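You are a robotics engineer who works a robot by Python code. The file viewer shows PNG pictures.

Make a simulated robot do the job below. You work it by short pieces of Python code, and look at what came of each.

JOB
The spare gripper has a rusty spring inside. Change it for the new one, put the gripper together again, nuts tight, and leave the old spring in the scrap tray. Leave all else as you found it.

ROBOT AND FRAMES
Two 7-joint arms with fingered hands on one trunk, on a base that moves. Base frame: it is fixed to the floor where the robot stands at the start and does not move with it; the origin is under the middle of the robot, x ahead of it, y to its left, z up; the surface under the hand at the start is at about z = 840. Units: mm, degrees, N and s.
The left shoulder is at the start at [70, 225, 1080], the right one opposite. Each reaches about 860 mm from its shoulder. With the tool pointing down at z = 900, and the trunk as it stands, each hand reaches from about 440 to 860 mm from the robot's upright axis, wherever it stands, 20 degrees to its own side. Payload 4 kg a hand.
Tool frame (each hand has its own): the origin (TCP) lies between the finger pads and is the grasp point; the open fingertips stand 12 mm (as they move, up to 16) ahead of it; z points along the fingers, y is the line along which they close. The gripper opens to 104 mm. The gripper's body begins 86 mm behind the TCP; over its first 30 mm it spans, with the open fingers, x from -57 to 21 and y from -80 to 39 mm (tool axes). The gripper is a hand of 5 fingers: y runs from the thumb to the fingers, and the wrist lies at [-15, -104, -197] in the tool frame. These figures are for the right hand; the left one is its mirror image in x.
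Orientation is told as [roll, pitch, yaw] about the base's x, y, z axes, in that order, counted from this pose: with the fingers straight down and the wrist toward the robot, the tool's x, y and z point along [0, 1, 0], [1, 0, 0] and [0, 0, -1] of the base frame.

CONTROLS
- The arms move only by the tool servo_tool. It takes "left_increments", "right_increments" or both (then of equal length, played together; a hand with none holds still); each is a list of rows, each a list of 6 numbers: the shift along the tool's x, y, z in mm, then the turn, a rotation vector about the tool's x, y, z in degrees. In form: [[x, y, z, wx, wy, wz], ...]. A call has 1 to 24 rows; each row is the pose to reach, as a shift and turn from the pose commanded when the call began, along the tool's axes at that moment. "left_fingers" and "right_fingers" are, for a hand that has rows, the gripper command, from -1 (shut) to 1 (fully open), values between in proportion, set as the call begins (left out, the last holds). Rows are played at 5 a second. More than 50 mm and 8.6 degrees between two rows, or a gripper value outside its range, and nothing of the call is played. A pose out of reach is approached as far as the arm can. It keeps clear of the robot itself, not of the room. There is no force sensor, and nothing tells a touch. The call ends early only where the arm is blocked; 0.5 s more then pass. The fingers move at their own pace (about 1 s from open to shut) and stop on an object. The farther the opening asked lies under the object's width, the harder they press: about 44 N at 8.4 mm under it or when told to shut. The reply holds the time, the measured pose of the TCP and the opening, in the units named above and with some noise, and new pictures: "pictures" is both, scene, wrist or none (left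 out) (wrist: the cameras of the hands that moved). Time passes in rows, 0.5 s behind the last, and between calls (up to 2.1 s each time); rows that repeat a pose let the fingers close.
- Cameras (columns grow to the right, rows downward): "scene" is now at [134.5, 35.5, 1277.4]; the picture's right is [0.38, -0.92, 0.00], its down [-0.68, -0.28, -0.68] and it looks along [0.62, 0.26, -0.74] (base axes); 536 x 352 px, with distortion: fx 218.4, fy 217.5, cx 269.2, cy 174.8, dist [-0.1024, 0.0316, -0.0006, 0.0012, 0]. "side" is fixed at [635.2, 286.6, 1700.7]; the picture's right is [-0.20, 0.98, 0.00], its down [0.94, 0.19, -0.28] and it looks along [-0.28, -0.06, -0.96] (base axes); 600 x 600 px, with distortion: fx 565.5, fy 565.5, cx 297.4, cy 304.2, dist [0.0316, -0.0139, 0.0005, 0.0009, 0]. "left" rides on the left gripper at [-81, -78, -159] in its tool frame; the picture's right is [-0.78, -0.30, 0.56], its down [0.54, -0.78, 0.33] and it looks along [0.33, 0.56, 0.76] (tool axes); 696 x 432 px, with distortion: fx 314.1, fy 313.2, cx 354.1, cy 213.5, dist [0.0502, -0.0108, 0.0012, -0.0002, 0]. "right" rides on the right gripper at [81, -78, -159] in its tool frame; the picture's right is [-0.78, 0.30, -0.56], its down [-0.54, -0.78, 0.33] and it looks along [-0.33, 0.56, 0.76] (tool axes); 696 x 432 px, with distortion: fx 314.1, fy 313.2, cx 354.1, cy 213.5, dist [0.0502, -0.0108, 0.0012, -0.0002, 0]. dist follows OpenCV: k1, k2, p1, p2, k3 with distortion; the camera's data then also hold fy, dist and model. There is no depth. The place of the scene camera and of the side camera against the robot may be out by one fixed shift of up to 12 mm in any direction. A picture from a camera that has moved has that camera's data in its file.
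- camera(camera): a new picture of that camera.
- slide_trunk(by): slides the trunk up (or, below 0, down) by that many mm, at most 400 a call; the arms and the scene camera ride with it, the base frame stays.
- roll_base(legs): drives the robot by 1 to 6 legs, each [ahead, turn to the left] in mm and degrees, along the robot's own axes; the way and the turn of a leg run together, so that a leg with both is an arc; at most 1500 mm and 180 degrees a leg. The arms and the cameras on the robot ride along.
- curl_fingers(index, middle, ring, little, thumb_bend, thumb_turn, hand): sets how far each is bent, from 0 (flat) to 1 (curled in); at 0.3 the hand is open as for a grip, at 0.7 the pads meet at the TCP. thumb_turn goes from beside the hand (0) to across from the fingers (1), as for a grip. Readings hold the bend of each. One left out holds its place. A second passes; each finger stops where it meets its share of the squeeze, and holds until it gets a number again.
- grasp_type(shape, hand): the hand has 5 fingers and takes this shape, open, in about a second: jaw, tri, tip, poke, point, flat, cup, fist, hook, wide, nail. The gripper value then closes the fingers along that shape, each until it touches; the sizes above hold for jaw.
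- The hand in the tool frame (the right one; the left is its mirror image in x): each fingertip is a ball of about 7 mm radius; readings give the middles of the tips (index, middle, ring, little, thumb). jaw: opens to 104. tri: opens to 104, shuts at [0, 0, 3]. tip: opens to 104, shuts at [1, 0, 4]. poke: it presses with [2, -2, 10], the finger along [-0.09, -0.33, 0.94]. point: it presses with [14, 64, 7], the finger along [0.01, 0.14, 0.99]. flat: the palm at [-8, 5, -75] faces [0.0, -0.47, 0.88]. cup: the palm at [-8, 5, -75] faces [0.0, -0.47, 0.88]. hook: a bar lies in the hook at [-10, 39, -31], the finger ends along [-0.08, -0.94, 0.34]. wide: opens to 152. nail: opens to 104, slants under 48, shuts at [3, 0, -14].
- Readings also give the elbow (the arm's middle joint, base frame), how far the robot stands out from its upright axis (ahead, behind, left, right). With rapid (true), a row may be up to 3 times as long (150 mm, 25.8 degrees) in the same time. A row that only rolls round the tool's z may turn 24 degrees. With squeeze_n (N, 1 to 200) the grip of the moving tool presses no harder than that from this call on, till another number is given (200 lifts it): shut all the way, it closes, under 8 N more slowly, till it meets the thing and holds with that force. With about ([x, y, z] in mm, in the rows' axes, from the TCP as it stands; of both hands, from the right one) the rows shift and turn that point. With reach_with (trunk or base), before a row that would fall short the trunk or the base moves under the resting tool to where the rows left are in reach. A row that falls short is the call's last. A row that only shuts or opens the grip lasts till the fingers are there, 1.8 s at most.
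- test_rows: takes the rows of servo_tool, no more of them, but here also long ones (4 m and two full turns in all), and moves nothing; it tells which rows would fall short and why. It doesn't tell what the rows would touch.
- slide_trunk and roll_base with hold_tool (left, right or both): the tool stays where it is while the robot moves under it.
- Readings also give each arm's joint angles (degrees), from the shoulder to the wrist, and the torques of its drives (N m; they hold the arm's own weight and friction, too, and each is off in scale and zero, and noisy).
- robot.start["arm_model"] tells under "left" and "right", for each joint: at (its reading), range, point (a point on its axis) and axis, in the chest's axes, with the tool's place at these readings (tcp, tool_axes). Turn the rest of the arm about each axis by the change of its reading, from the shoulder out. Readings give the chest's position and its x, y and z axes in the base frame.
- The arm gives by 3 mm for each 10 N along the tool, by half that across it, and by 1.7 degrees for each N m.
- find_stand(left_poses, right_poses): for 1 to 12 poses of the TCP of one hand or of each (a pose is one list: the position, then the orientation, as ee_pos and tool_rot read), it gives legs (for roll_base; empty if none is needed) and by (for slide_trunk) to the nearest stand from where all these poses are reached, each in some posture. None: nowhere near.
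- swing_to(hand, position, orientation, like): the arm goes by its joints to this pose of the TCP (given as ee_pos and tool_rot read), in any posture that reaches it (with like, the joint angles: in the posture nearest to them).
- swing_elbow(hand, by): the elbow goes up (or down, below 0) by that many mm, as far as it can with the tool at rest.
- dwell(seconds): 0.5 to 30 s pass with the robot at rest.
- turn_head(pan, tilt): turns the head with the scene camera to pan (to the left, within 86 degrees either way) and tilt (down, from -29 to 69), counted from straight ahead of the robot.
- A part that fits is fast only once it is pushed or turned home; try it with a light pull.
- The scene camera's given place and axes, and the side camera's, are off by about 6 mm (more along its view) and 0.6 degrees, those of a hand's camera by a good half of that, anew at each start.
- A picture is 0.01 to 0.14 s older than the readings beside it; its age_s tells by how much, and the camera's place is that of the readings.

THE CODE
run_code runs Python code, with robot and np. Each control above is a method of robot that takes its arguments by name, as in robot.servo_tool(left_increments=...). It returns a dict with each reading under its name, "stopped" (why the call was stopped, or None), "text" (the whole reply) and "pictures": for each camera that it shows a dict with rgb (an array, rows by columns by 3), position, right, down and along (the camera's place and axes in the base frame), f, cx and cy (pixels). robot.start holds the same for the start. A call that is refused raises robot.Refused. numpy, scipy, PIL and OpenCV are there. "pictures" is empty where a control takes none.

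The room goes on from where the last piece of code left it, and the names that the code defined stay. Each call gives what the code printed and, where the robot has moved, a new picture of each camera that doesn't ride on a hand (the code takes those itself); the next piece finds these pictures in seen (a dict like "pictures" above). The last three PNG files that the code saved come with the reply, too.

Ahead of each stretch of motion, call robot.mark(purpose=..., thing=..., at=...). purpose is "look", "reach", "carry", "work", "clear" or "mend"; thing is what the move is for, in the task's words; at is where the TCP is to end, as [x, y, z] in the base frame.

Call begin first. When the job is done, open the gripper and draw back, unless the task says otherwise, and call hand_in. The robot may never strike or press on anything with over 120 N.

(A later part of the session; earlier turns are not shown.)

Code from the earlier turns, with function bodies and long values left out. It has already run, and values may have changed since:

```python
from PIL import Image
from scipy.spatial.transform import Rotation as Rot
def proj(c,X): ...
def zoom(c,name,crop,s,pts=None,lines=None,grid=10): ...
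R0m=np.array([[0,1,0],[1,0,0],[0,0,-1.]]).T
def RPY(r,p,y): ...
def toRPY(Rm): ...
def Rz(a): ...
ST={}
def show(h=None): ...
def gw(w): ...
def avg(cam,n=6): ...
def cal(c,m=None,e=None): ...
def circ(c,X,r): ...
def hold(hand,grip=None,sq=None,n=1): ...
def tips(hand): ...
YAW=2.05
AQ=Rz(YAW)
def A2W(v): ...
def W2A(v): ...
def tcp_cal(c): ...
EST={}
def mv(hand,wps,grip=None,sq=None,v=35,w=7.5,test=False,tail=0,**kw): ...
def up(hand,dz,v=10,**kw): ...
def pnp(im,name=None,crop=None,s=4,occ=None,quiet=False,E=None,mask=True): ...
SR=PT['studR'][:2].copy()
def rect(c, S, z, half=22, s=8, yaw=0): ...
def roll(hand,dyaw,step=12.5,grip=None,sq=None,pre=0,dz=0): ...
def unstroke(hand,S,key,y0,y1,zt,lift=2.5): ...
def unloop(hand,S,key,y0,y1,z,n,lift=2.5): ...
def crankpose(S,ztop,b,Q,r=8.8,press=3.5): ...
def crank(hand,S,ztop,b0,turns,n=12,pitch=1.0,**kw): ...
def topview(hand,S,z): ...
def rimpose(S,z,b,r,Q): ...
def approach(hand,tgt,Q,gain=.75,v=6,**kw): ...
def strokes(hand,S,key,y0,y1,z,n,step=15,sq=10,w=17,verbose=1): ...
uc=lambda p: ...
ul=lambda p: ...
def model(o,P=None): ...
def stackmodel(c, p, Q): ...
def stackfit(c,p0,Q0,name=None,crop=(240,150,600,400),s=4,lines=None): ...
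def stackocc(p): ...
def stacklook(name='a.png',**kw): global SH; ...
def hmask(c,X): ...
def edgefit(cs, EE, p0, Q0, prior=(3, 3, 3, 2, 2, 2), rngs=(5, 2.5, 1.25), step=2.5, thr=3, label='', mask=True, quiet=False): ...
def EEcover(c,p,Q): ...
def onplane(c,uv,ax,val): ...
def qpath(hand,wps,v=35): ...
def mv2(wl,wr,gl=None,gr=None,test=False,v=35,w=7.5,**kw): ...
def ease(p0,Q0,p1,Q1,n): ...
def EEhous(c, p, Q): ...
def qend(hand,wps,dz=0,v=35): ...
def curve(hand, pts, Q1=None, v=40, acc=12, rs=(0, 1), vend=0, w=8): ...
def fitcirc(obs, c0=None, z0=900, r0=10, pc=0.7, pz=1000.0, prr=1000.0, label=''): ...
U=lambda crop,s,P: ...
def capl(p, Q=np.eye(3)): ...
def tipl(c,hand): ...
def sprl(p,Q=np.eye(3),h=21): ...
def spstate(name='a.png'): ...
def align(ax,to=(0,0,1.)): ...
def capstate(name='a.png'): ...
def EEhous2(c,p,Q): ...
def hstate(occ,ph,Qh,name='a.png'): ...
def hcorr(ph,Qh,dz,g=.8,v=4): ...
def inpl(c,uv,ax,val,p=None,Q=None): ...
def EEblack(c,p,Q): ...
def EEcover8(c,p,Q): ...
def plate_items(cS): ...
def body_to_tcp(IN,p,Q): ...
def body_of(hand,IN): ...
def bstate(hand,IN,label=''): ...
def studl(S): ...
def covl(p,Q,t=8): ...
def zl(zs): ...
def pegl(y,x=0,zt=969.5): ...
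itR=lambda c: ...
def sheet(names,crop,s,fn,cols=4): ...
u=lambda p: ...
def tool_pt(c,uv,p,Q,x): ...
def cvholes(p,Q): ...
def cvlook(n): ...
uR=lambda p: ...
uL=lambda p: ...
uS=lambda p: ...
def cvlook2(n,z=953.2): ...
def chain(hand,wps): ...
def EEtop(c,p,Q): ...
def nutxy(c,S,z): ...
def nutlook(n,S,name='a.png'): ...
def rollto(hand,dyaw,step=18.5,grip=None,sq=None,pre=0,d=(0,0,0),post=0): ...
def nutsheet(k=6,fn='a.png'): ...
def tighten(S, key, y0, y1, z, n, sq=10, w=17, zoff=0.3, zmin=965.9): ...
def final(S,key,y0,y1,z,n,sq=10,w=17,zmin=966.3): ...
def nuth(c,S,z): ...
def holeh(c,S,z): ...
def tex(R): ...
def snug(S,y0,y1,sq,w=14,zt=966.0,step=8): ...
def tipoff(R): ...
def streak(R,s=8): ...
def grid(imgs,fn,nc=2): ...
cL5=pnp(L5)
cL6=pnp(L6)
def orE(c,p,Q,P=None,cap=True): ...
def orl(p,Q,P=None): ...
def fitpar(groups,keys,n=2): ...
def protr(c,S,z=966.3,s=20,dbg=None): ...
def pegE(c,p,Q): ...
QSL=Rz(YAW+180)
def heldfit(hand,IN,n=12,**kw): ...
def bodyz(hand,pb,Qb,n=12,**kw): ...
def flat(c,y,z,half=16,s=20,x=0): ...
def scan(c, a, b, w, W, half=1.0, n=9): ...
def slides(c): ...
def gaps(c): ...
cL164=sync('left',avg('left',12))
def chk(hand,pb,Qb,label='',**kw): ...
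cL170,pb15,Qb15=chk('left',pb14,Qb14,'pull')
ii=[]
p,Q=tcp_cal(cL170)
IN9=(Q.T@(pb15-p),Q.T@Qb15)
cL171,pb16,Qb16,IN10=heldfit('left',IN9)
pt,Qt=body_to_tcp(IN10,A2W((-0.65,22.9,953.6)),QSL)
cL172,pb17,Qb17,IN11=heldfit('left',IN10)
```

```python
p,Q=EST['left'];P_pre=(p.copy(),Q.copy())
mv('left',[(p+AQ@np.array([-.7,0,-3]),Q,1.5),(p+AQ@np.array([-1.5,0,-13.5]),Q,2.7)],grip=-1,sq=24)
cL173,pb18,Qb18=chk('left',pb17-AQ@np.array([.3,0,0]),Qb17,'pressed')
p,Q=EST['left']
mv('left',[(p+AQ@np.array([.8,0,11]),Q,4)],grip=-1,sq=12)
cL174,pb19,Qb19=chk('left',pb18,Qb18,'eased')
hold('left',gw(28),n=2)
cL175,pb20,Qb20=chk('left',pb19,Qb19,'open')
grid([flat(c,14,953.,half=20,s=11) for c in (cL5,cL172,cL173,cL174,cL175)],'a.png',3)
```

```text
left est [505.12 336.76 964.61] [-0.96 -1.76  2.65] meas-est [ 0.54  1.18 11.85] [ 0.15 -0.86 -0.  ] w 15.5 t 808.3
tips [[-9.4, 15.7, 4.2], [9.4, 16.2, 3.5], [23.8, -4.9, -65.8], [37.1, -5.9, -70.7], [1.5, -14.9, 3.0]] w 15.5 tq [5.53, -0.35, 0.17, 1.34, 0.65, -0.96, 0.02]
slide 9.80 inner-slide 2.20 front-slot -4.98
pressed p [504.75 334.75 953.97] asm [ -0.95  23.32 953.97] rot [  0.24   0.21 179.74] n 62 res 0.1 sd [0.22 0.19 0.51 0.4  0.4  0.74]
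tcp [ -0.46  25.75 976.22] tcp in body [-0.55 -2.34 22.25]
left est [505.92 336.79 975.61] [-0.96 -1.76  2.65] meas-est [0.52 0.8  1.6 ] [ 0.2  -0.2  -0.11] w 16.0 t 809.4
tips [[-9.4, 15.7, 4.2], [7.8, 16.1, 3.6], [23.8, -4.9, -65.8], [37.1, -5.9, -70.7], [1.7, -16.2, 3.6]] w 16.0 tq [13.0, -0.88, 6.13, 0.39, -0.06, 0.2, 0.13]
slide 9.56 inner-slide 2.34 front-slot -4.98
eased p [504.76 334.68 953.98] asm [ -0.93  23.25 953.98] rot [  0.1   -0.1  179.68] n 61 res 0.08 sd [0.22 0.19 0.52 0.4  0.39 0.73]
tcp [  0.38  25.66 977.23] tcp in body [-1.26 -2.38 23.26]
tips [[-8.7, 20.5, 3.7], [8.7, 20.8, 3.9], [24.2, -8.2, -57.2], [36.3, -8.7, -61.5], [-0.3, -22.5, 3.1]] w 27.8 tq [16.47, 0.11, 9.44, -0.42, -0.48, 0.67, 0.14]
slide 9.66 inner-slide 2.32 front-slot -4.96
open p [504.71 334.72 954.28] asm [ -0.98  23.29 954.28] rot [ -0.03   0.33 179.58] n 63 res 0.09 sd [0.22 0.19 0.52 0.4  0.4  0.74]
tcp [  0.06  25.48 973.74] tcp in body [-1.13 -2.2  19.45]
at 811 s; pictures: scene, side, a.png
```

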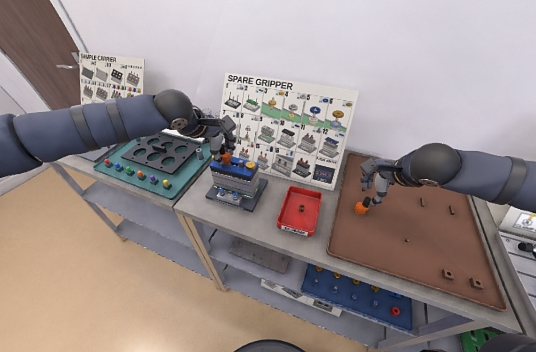

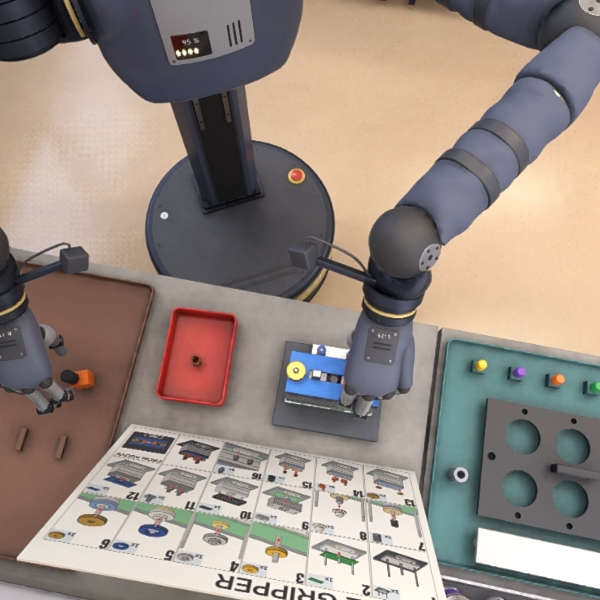

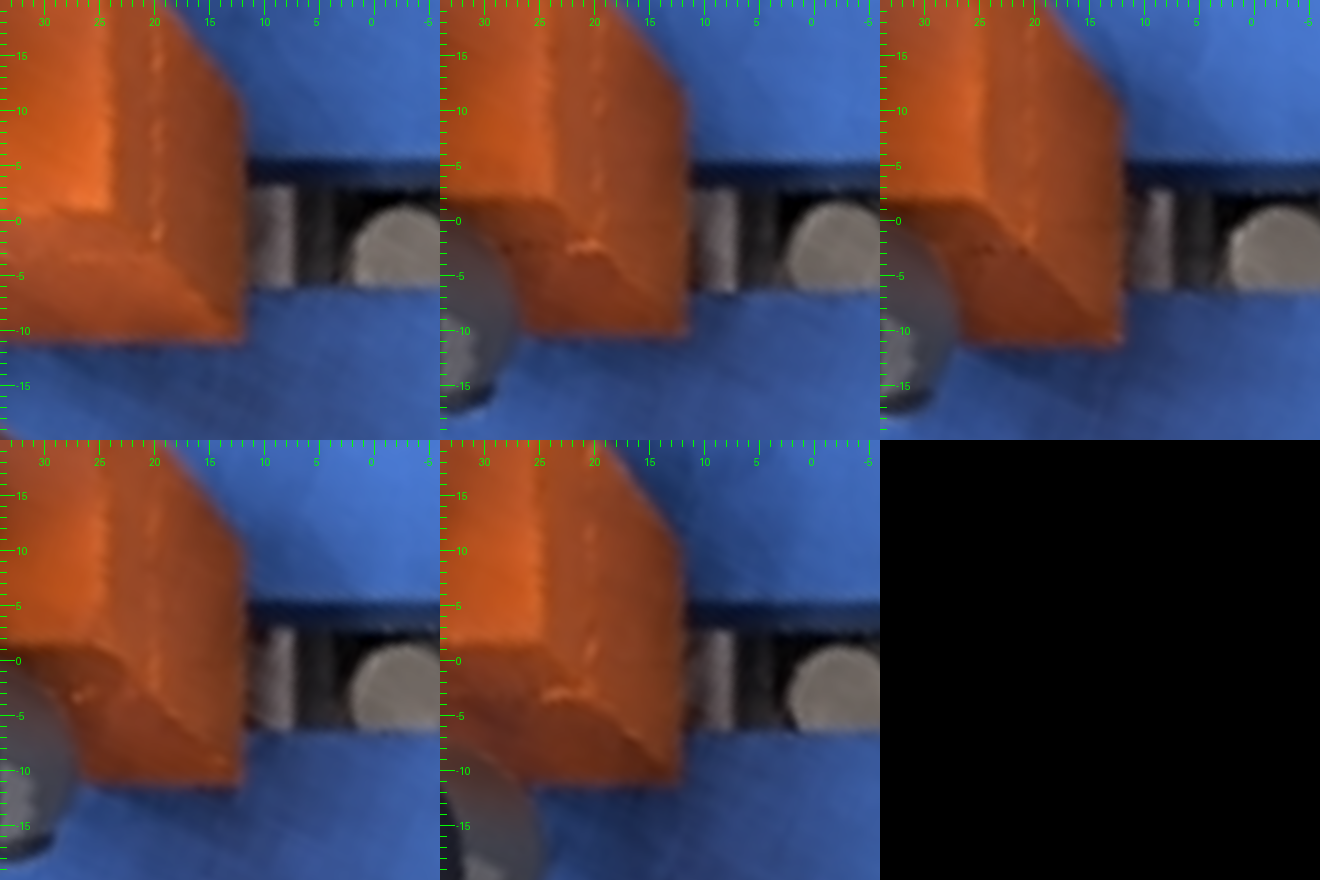

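```python
p,Q=tcp_cal(cL175);EST['left']=(p,Q)
mv('left',[(p+AQ@np.array([.4,-.3,3.5]),Q,3.5)],grip=gw(25),sq=2)
hold('left',-1,2,n=1)
cL176,pb21,Qb21=chk('left',pb20,Qb20,'pinched')
```

```text
left est [506.08 336.66 977.24] [-0.91 -1.66  2.62] meas-est [0.75 1.11 0.13] [ 0.07 -0.11 -0.01] w 25.0 t 811.8
tips [[-8.6, 16.8, 3.8], [9.7, 17.0, 3.3], [24.7, -6.4, -57.9], [35.5, -8.7, -62.7], [0.1, -17.8, 2.5]] w 19.4 tq [15.44, 0.47, 8.68, 0.0, -0.41, 0.59, 0.16]
slide 9.74 inner-slide 2.14 front-slot -4.86
pinched p [504.71 334.72 954.25] asm [ -0.98  23.29 954.25] rot [   0.4     0.63 -179.63] n 62 res 0.05 sd [0.22 0.19 0.53 0.4  0.37 0.72]
tcp [  0.51  25.38 977.17] tcp in body [-1.75 -1.92 22.91]
at 813 s; pictures: scene, side
```

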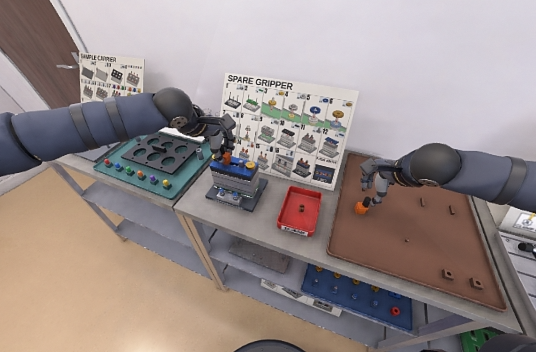

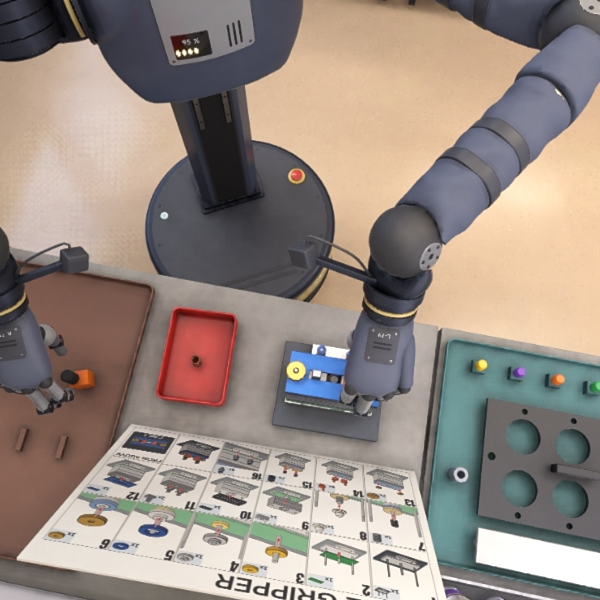

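```python
up('left',3.5,v=1.2)
cL177,pb22,Qb22=chk('left',pb21,Qb21,'pull')
grid([flat(c,14,953.,half=20,s=11) for c in (cL175,cL176,cL177)],'a.png',3)
```

```text
left est [506.08 336.66 980.74] [-0.91 -1.66  2.62] meas-est [ 0.1  -0.07 -0.96] [ 0.03 -0.02  0.03] w 19.5 t 813.6
tips [[-8.6, 16.8, 3.8], [9.3, 17.6, 3.4], [25.4, -6.8, -58.6], [36.3, -7.2, -65.1], [0.1, -17.8, 2.5]] w 19.5 tq [16.33, -0.17, 9.24, -0.64, -0.33, 0.57, 0.13]
slide 9.70 inner-slide 2.64 front-slot -3.52
pull p [504.89 334.4  957.02] asm [ -0.82  22.96 957.02] rot [   1.09    0.65 -178.88] n 62 res 0.12 sd [0.22 0.2  0.54 0.42 0.4  0.77]
tcp [  0.57  25.04 980.36] tcp in body [-1.69 -1.61 23.36]
at 814 s; pictures: scene, side, a.png
```

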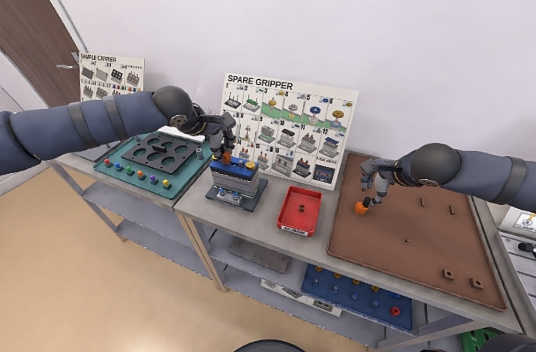

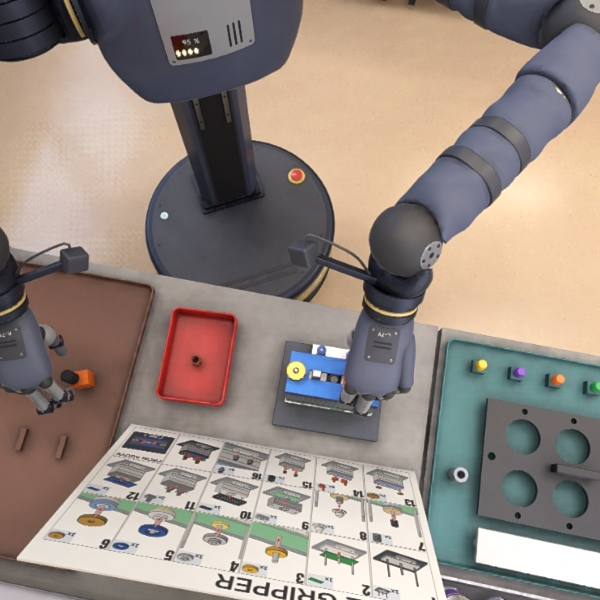

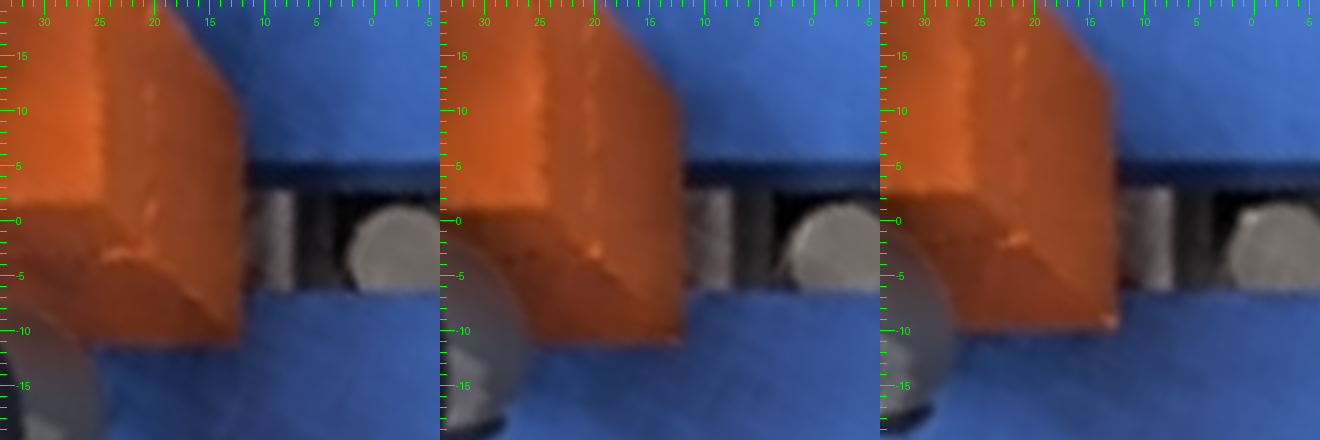

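```python
robot.mark(purpose='work',thing='left orange finger',at=[506.2,336.9,977])
p,Q=tcp_cal(cL177);EST['left']=(p,Q)
mv('left',[(p+AQ@np.array([-.4,.2,-7.5]),Q,2.5)],grip=-1,sq=10)
cL178,pb23,Qb23=chk('left',pb21,Qb21,'seated')
robot.mark(purpose='clear',thing='left orange finger',at=[476,497,1000])
hold('left',gw(44),n=2)
cL179,pb24,Qb24=chk('left',pb23,Qb23,'open')
EST['left']=tcp_cal(cL179)
p=EST['left'][0]
wps=curve('left',[(p[0],p[1]+1,1000),(505,365,1024),(492,440,1020),(476,497,1000)],RPY(0,0,-43),v=38,acc=9,rs=(.3,1))
print(len(wps),qend('left',wps,v=60));mv('left',wps,test=True,v=60,w=8.4)
grid([flat(c,14,953.,half=20,s=11) for c in (cL5,cL178,cL179)],'a.png',3)
```

```text
left est [505.79 336.71 972.86] [-0.91 -1.64  2.65] meas-est [0.29 0.08 2.69] [ 0.12 -0.34 -0.07] w 19.6 t 814.6
tips [[-9.0, 15.9, 4.4], [8.6, 16.8, 3.6], [23.9, -4.5, -64.3], [35.8, -6.3, -69.3], [-0.4, -15.4, 2.1]] w 19.6 tq [13.59, -0.05, 7.36, 0.53, 0.0, 0.21, 0.16]
slide 9.72 inner-slide 2.14 front-slot -5.10
seated p [504.62 334.8  953.92] asm [ -1.07  23.37 953.92] rot [  -0.      0.61 -179.85] n 60 res 0.08 sd [0.22 0.19 0.53 0.41 0.41 0.75]
tcp [ -0.02  25.11 976.15] tcp in body [-1.29 -1.74 22.22]
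tips [[-9.1, 29.2, 3.8], [8.0, 29.2, 3.6], [25.4, -7.8, -55.5], [35.7, -9.1, -61.8], [0.6, -28.6, 2.1]] w 44.1 tq [16.07, 1.02, 9.26, -0.35, -0.51, 0.64, 0.15]
slide 9.58 inner-slide 2.26 front-slot -4.90
open p [504.65 334.75 954.15] asm [ -1.04  23.32 954.15] rot [ -0.13   0.24 179.92] n 69 res 0.06 sd [0.19 0.19 0.48 0.37 0.35 0.67]
tcp [ -0.56  25.14 973.1 ] tcp in body [-0.56 -1.86 18.95]
13 (array([ 91.,  35., -81.,  58., 114., -75., -52.]), array([0.]))
13 every row is in reach
left fingertips at the last pose, as now bent (base frame): [[491.0, 471.0, 997.0], [503.0, 484.0, 997.0], [488.0, 521.0, 1057.0], [494.0, 530.0, 1063.0], [456.0, 518.0, 999.0]]
at 816 s; pictures: scene, side, a.png
```

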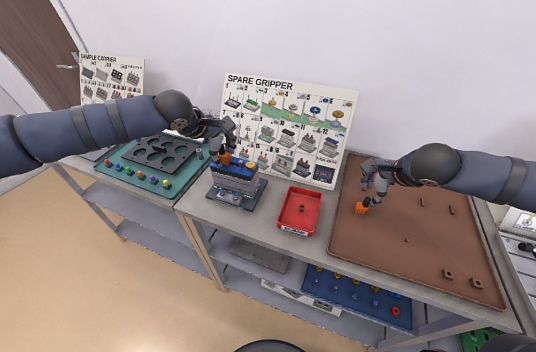

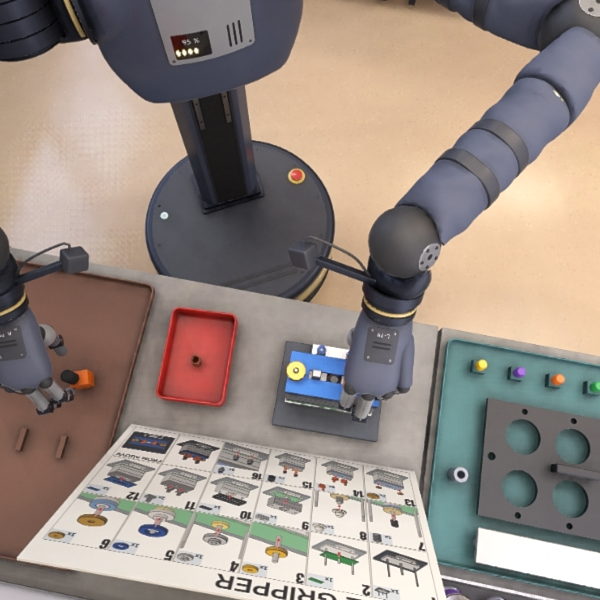

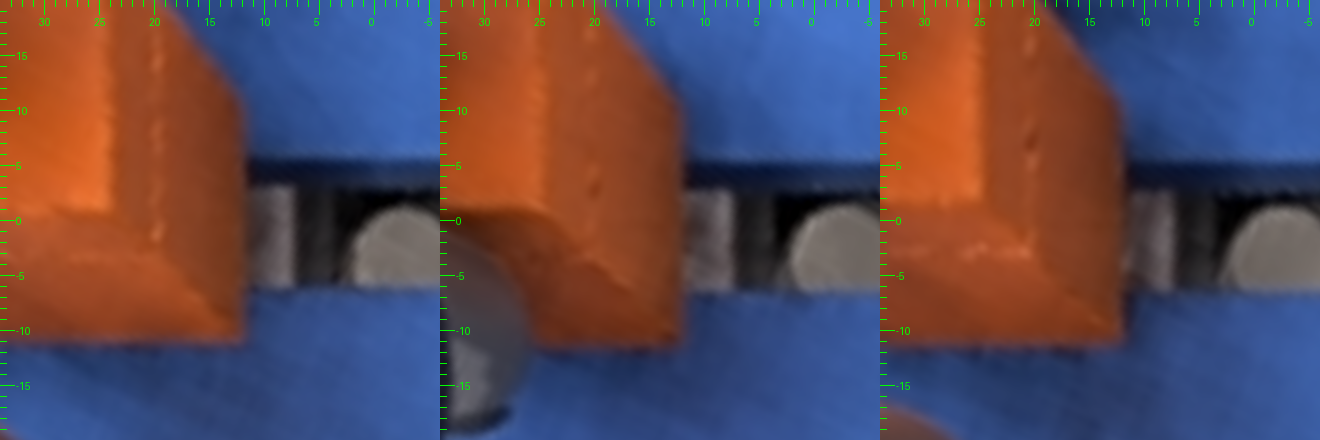

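```python
cx=pnp(avg('left',24),quiet=True);II=[]
for nm,c in (('orig',cL5),('orig',cL6),('now',cx),('now',cL179),('now',cL164)):
    r=protr(c,SR);print(nm,r[:-1],'h',round(r[3]*(r[1]-2.0)/(r[2]+r[1]),2),[round(float(v),2) for v in nuth(c,SR,966.3)[:3]]);II.append(r[-1])
grid(II[:3]+[Image.fromarray(rect(c,SR,966.3,half=20)) for c in (cL5,cL6,cx)],'a.png',3)
mv('left',wps,v=60,w=8.4);show()
```

```text
orig (np.float64(3.8), np.float64(3.6), np.float64(77.8), np.float64(167.1), np.float64(12.91)) h 3.28 [964.7, 3.0, 13.05]
orig (np.float64(3.69), np.float64(3.54), np.float64(77.9), np.float64(167.8), np.float64(12.91)) h 3.17 [964.72, 3.0, 13.05]
now (np.float64(3.76), np.float64(3.74), np.float64(83.8), np.float64(165.5), np.float64(12.96)) h 3.29 [965.86, 25.5, 13.0]
now (np.float64(3.76), np.float64(3.74), np.float64(83.8), np.float64(165.5), np.float64(12.96)) h 3.29 [965.86, 25.5, 13.0]
now (np.float64(5.88), np.float64(4.9), np.float64(84.9), np.float64(167.7), np.float64(12.97)) h 5.42 [965.97, 27.0, 13.0]
left est [ 476.  497. 1000.] [  0.   0. -43.] meas-est [ 0.05 -0.2  -0.  ] [ 0.12 -0.   -0.25] w 44.5 t 819.3
left pos [475.9, 497.1, 999.7] rot [0.1, 0.0, -43.3] w 44.5 tri q [91.0, 34.7, -81.8, 57.4, 114.8, -74.3, -52.9]
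right pos [565.7, -57.8, 923.7] rot [0.2, -0.1, 20.2] w 45.2 tri q [112.8, 80.5, -120.5, 130.3, -126.9, 64.6, -110.8]
t 819.3 stopped None
at 819 s; pictures: scene, side, a.png
```

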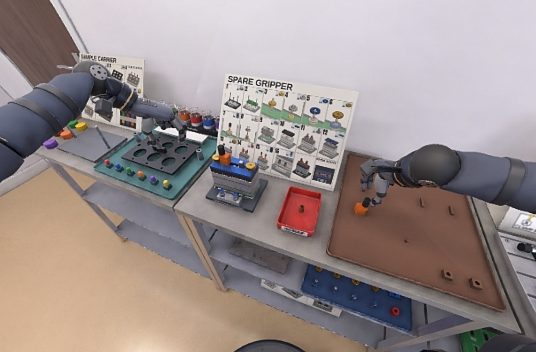

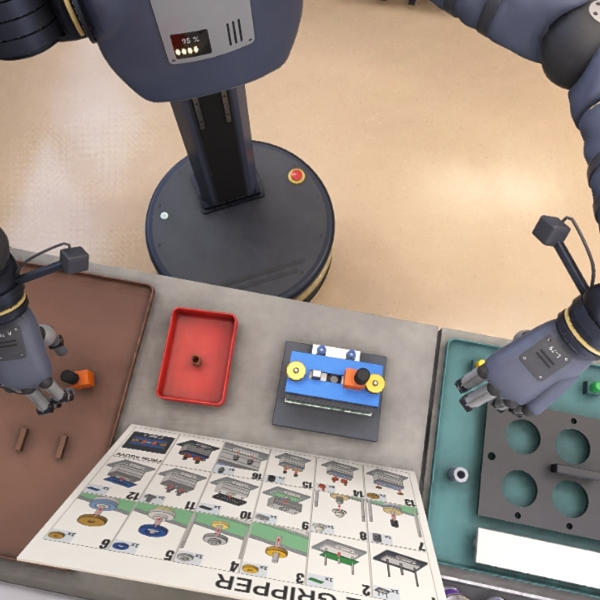

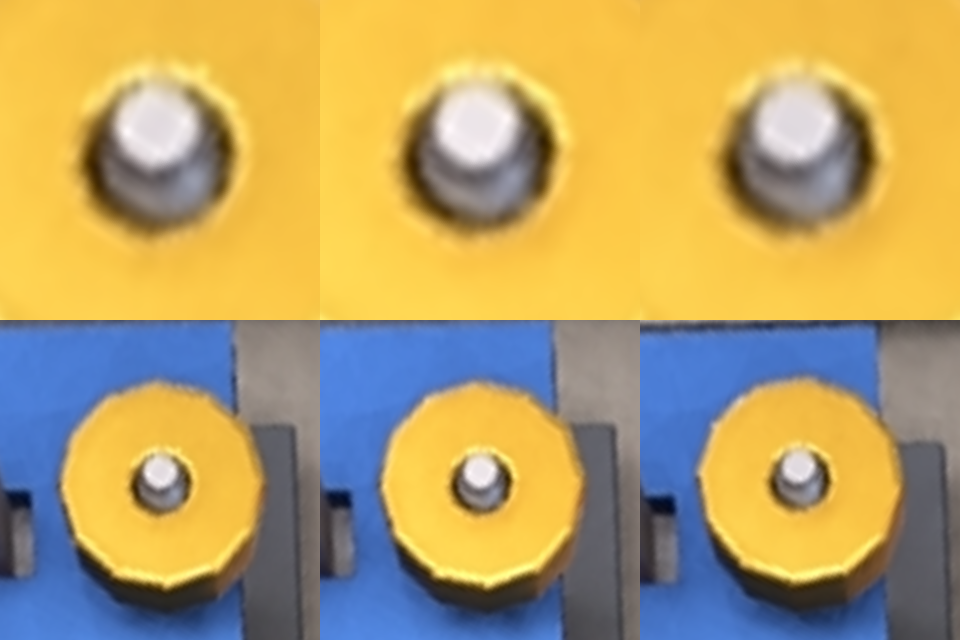

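```python
S180=avg('side',16);cS180=pnp(S180,mask=False)
R180=avg('right',16);cR180=cal(R180);pR,QR=tcp_cal(cR180);print(pR,toRPY(QR),ST['right_ee_pos'])
p0=np.array([562.5,-53,843.1]);Q0=Rz(20)
pS_,QS_=edgefit([cS180],orE,p0,Q0,prior=(3,3,.1,.1,.1,5),rngs=(4,2,1.25),mask=False,label='side')
pr_,Qr_=edgefit([cR180],orE,pS_,QS_,prior=(4,4,.5,.3,.3,5),rngs=(8,4,2,1.25),mask=False,label='right')
print('tcp in body',(pR-pr_)@Qr_)
u=proj(cR180,pr_)[0]
grid([zoom(cS180,None,(50,355,110,405),11,lines=orl(pS_,QS_)),zoom(cR180,None,(u[0]-50,u[1]-55,u[0]+70,u[1]+40),5.5,lines=orl(pr_,Qr_)),Image.fromarray(R180['rgb'])],'a.png',2)
```

```text
pnp side n 293 / 335 med|res| 0.1 d [ 0.06  0.22 -0.32 -0.01  0.01  0.  ]
[565.11 -59.34 924.93] [ 0.14 -0.03 19.98] [565.7, -57.8, 923.7]
side p [563.13 -52.67 843.1 ] asm [  43.7  -365.93  843.1 ] rot [-0.01  0.01 19.11] n 74 res 0.13 sd [0.15 0.26 0.1  0.1  0.1  1.31]
right p [563.46 -54.46 843.26] asm [  43.97 -367.72  843.26] rot [ 0.   -0.13 19.08] n 72 res 0.09 sd [0.23 0.14 0.48 0.22 0.26 0.88]
tcp in body [-0.04 -5.15 81.67]
at 819 s; pictures: a.png
```

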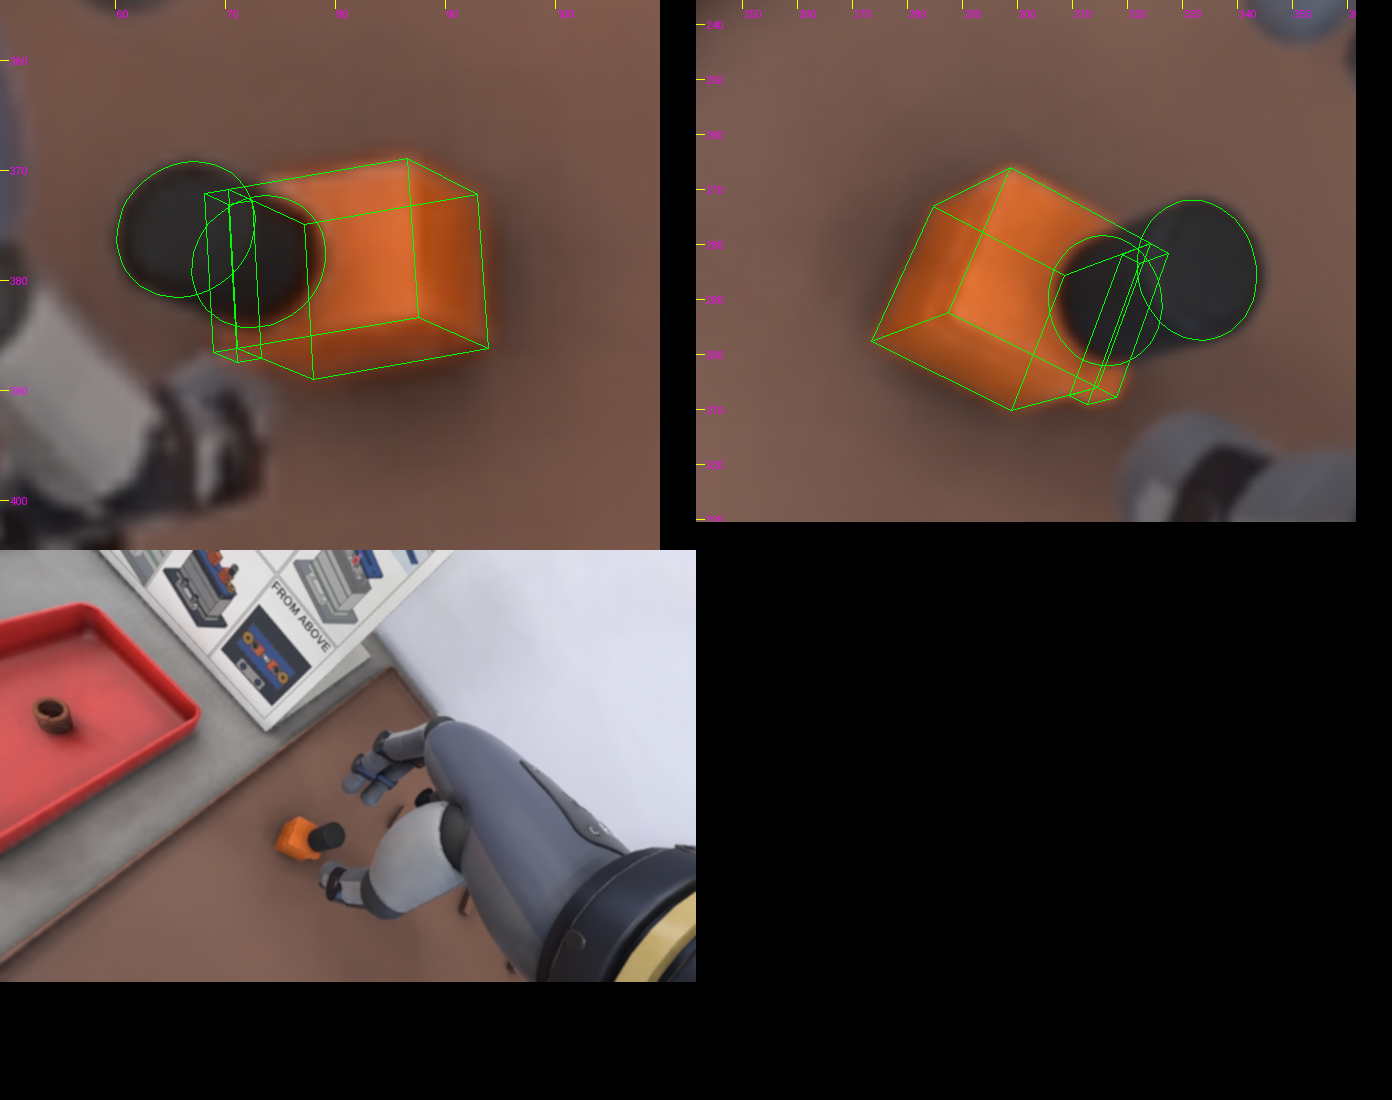

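```python
EST['right']=(pR,QR)
GR=pr_+Qr_@np.array([1.7,-2.0,24.0]);QgR=RPY(0,0,21.1)
PT_R=A2W((1.4,-26.2,998))
chain('right',[(GR,QgR),(GR+[-5,5,60],QgR),((530,60,1010),RPY(0,0,14)),((512,200,1020),RPY(0,0,6)),(PT_R,RPY(0,0,YAW)),(PT_R-[0,0,25],RPY(0,0,YAW))])
print(robot.start['arm_model']['right'].keys() if hasattr(robot.start['arm_model']['right'],'keys') else '')
print(ST['right_elbow'] if 'right_elbow' in ST else [k for k in ST])
```

```text
[566. -56. 867.] [ 0.  0. 21.] [ 105.   78. -125.  128. -137.   58. -104.]
[561. -51. 927.] [ 0.  0. 21.] [ 113.   79. -120.  131. -127.   65. -110.]
[ 530.   60. 1010.] [ 0.  0. 14.] [ 118.   53. -111.  127. -113.   81.  -89.]
[ 512.  200. 1020.] [0. 0. 6.] [ 114.   25. -106.  106. -107.   87.  -75.]
[509. 285. 998.] [0. 0. 2.] [ 109.    9. -106.   88. -106.   88.  -74.]
[509. 285. 973.] [0. 0. 2.] [ 107.    9. -108.   88. -108.   86.  -72.]
every row is in reach
right fingertips at the last pose, as now bent (base frame): [[537.0, 297.0, 968.0], [538.0, 280.0, 968.0], [501.0, 263.0, 1027.0], [501.0, 252.0, 1034.0], [477.0, 287.0, 969.0]]
dict_keys(['at', 'range', 'point', 'axis', 'slides', 'tcp', 'tool_axes'])
[396.7, -405.5, 1167.3]
at 819 s; pictures: scene, side
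```

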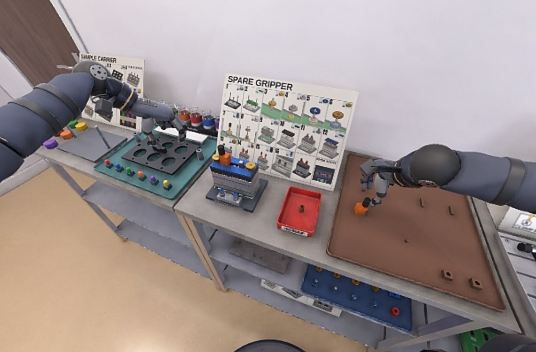

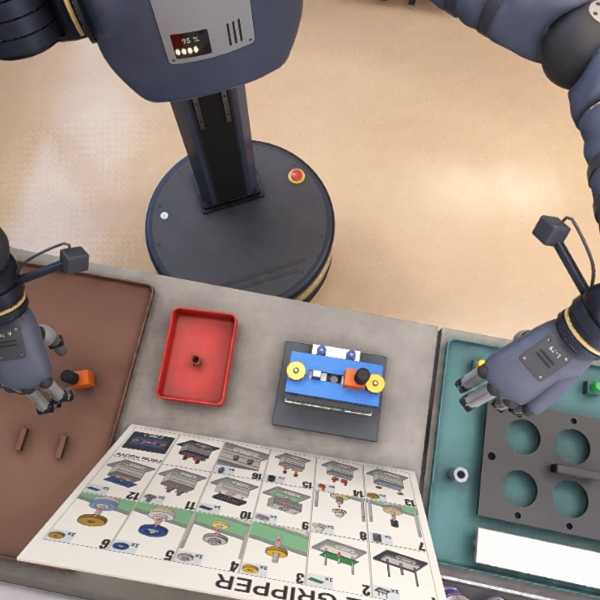

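```python
print(robot.start['arm_model']['right']['range'])
robot.mark(purpose='reach',thing='right orange finger',at=[float(v) for v in GR])
wps=curve('right',[(GR[0],GR[1],900),GR+[0,0,5]],QgR,v=20,acc=7,rs=(0,.6))
mv('right',wps,grip=gw(38),v=60)
def rfit(pb,Qb,n=12,prior=(4,4,2,.3,.3,2),label='',rngs=(6,3,2,1.25)):
    c=cal(avg('right',n));p,Q=tcp_cal(c);pb2,Qb2=edgefit([c],orE,pb,Qb,prior=prior,rngs=rngs,mask=False,label=label)
    print('tcp',p,toRPY(Q),'tcp in body',(p-pb2)@Qb2,'rel rot',Rot.from_matrix(Qb2.T@Q@R0m.T).as_euler('xyz',degrees=True));tips('right');return c,p,Q,pb2,Qb2
cR181,p,Q,pr1,Qr1=rfit(pr_,Qr_,prior=(4,4,1,.3,.3,2))
S181=avg('side',8);cS181=pnp(S181,mask=False,quiet=True)
zoom(cR181,'a.png',(260,200,430,350),6,lines=orl(pr1,Qr1)+[circ(cR181,p+Q@np.array(ST['right_fingertips'][i]),7) for i in (0,1,4)])
```

```text
[[-66.0, 170.0], [-23.0, 147.0], [-147.0, 147.0], [2.0, 144.0], [-164.0, 164.0], [-115.0, 115.0], [-172.0, 172.0]]
right est [565.72 -55.73 872.26] [ 0.   0.  21.1] meas-est [ 0.78  2.19 -1.1 ] [0.03 0.08 0.15] w 38.6 t 820.9
 p [563.22 -54.09 843.83] asm [  43.74 -367.35  843.83] rot [-0.02 -0.28 18.61] n 68 res 0.18 sd [0.39 0.19 0.75 0.23 0.25 0.78]
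tcp [566.19 -53.99 871.94] [ 0.03  0.08 21.25] tcp in body [ 2.95 -0.97 28.1 ] rel rot [0.05 0.36 0.61]
tips [[9.0, 26.8, 4.5], [-9.5, 25.9, 3.8], [-25.3, -6.9, -55.2], [-36.4, -7.8, -62.1], [-0.4, -27.4, 3.1]] w 38.6 tq [8.07, -3.86, 5.22, -0.53, -0.78, -0.16, 0.48]
at 821 s; pictures: scene, side, a.png
```

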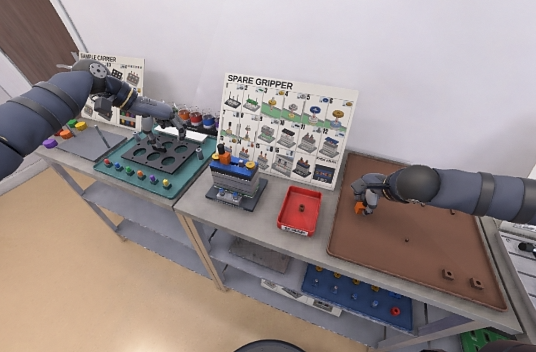

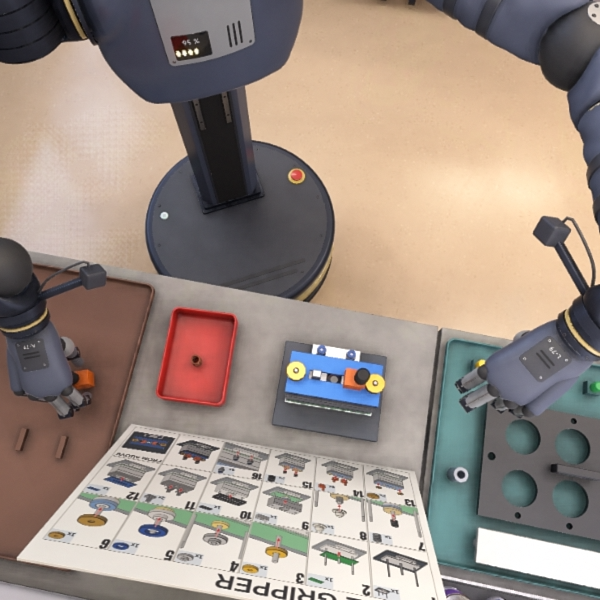

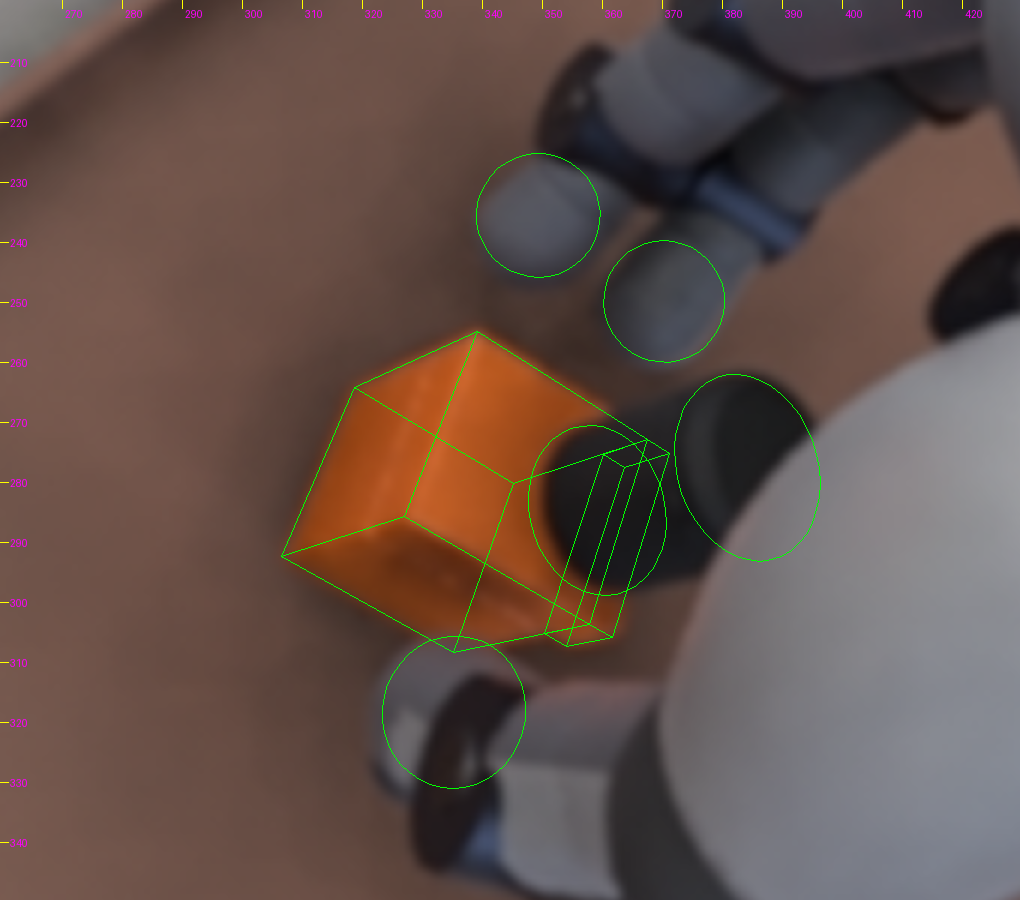

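```python
EST['right']=(p,Q)
t=p+Qr1@np.array([-1.1,-.9,-4.6])
mv('right',[(t,Rz(-.4)@Q,3)],grip=gw(32))
cR182,p,Q,pr2,Qr2=rfit(pr1,Qr1,prior=(4,4,1,.3,.3,2))
d=(p-pr2)@Qr2
if abs(d[0]-1.7)<1.6 and abs(d[1]+2)<1.3 and abs(d[2]-23.7)<1.6:
    hold('right',-1,10,n=1)
    cR183,p,Q,pr3,Qr3=rfit(pr2,Qr2,prior=(4,4,1,1.5,1.5,3))
    zoom(cR183,'a.png',(260,200,430,350),6,lines=orl(pr3,Qr3)+[circ(cR183,p+Q@np.array(ST['right_fingertips'][i]),7) for i in (0,1,4)])
```

```text
right est [565.5  -55.22 867.33] [ 0.03  0.08 20.85] meas-est [-1.16  1.54 -1.13] [ 0.04  0.05 -0.25] w 31.8 t 821.7
 p [561.37 -53.1  844.27] asm [  41.92 -366.29  844.27] rot [-0.16 -0.32 18.56] n 63 res 0.19 sd [0.42 0.19 0.75 0.23 0.26 0.81]
tcp [563.18 -53.97 866.81] [ 0.07  0.13 20.6 ] tcp in body [ 1.52 -1.52 22.52] rel rot [0.23 0.46 0.02]
tips [[8.7, 23.7, 3.9], [-7.6, 23.0, 4.0], [-26.4, -6.0, -55.7], [-36.4, -7.8, -62.1], [-0.6, -23.4, 2.9]] w 31.8 tq [7.35, -4.18, 5.68, 0.14, -0.75, -0.15, 0.4]
 p [560.12 -53.32 844.92] asm [  40.67 -366.47  844.92] rot [-0.69 -0.04 18.09] n 59 res 0.19 sd [0.44 0.2  0.77 0.35 0.48 0.84]
tcp [563.41 -53.95 866.81] [ 0.06  0.14 20.63] tcp in body [ 2.88 -1.98 21.88] rel rot [0.75 0.17 0.52]
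tips [[9.4, 14.5, 3.9], [-8.7, 15.2, 3.6], [-26.4, -6.0, -55.7], [-36.4, -7.8, -62.1], [0.7, -17.6, 2.3]] w 18.5 tq [7.13, -3.36, 5.25, -0.37, -0.89, -0.17, 0.46]
at 823 s; pictures: scene, side, a.png
```

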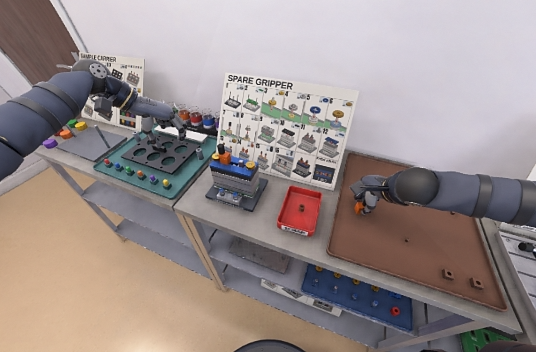

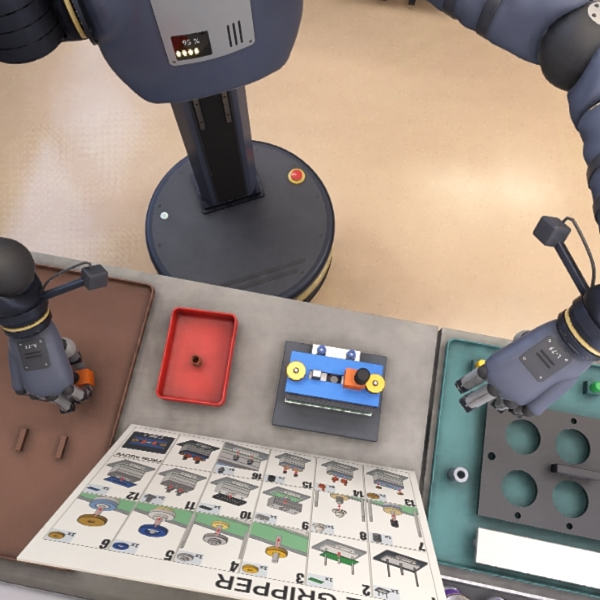

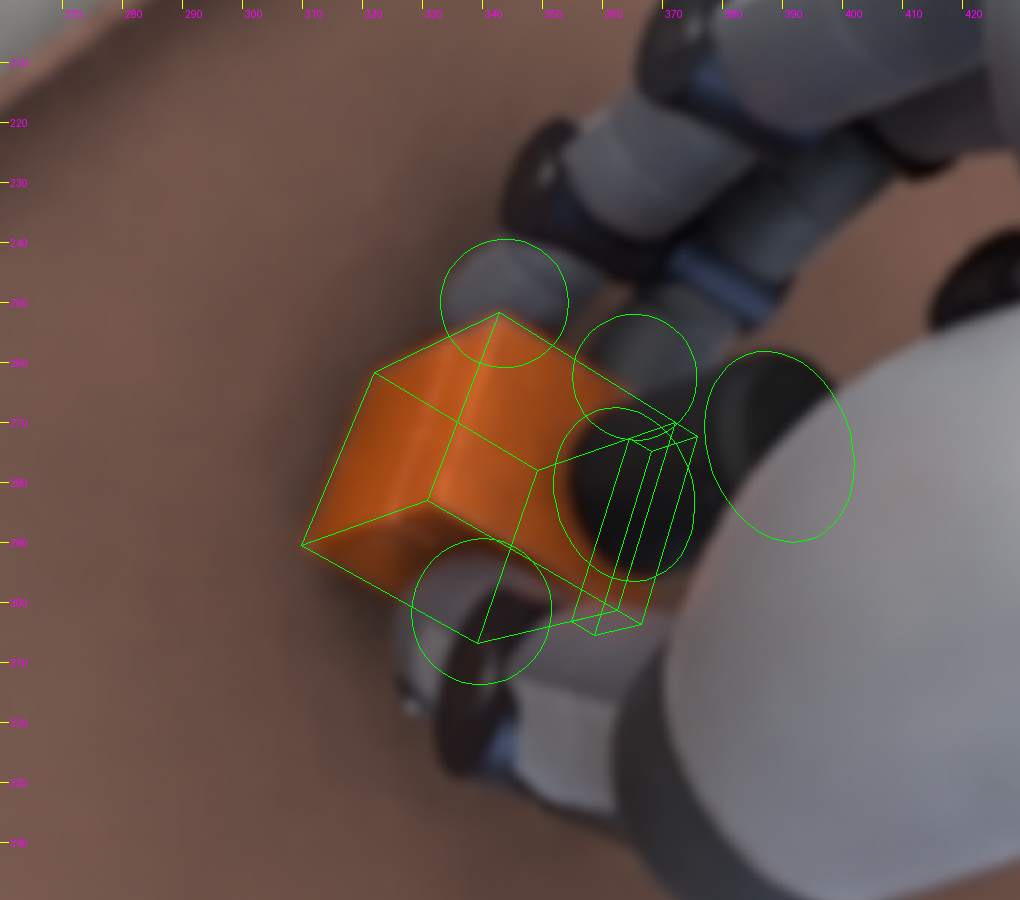

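```python
EST['right']=(p,Q);INR=(Q.T@(pr3-p),Q.T@Qr3)
SEATR=A2W((-0.5,-23.3,954.2))
pt,Qt=body_to_tcp(INR,SEATR+[0,0,23],AQ);print(pt,toRPY(Qt))
wps=curve('right',[(p[0]-1,p[1]+1,895),(552,-25,955),(530,70,1005),(514,200,1018),(pt[0]+.5,pt[1]-12,1012),pt],Qt,v=40,acc=8,rs=(.08,.85))
print(len(wps),qend('right',wps,v=60))
if mv('right',wps,test=True,v=60):
    robot.mark(purpose='carry',thing='right orange finger',at=[float(v) for v in pt-[0,0,23]])
    mv('right',wps,v=60)
    ORL=[((-12,10,953),(12,41,1009))]
    cR184,pr4,Qr4,INR2=heldfit('right',INR,occ=ORL)
    cL184=pnp(avg('left',12),occ=ORL+[((-45,-80,960),(45,5,1100))])
    u=proj(cL184,pr4)[0]
    grid([zoom(cR184,None,(240,200,410,370),4,lines=orl(pr4,Qr4)+pegl(-23.5,0)),zoom(cR184,None,(240,200,410,370),4),zoom(cL184,None,(u[0]-42,u[1]-45,u[0]+42,u[1]+40),8,lines=orl(pr4,Qr4)+pegl(-23.8,0)),zoom(cL184,None,(u[0]-42,u[1]-45,u[0]+42,u[1]+40),8)],'a.png')
```

```text
[509.79 286.3  999.08] [0.75 0.17 2.55]
16 (array([ 108.,   10., -104.,   88., -108.,   89.,  -74.]), array([0.]))
16 every row is in reach
right fingertips at the last pose, as now bent (base frame): [[524.0, 296.0, 995.0], [524.0, 279.0, 994.0], [503.0, 260.0, 1054.0], [503.0, 249.0, 1061.0], [491.0, 285.0, 995.0]]
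right est [509.79 286.3  999.08] [0.75 0.17 2.55] meas-est [-0.76  0.43  0.51] [-0.01 -0.18  0.39] w 17.3 t 826.6
pnp right n 232 / 242 med|res| 0.11 d [ 0.73 -0.52  1.31 -0.03 -0.   -0.03]
  sync right [ 509.16  286.29 1001.03] [ 0.7  -0.01  2.91] asm [   1.75  -25.27 1001.03]
held p [506.06 287.13 979.26] asm [ -1.32 -24.32 979.26] rot [ 0.96  2.27 -0.17] n 20 res 0.13 sd [0.36 0.98 0.55 1.66 0.61 1.2 ]
tcp in body [ 2.21 -0.57 21.9 ]
tips [[9.4, 14.5, 3.9], [-8.3, 13.8, 4.6], [-26.4, -4.9, -64.7], [-37.0, -6.1, -69.8], [0.8, -17.6, 3.4]] w 17.3 tq [16.32, -0.42, 5.4, -2.84, -1.0, 0.18, 0.5]
pnp left n 154 / 200 med|res| 0.16 d [-0.11 -0.8  -0.54  0.01  0.01 -0.01]
at 827 s; pictures: scene, side, a.png
```

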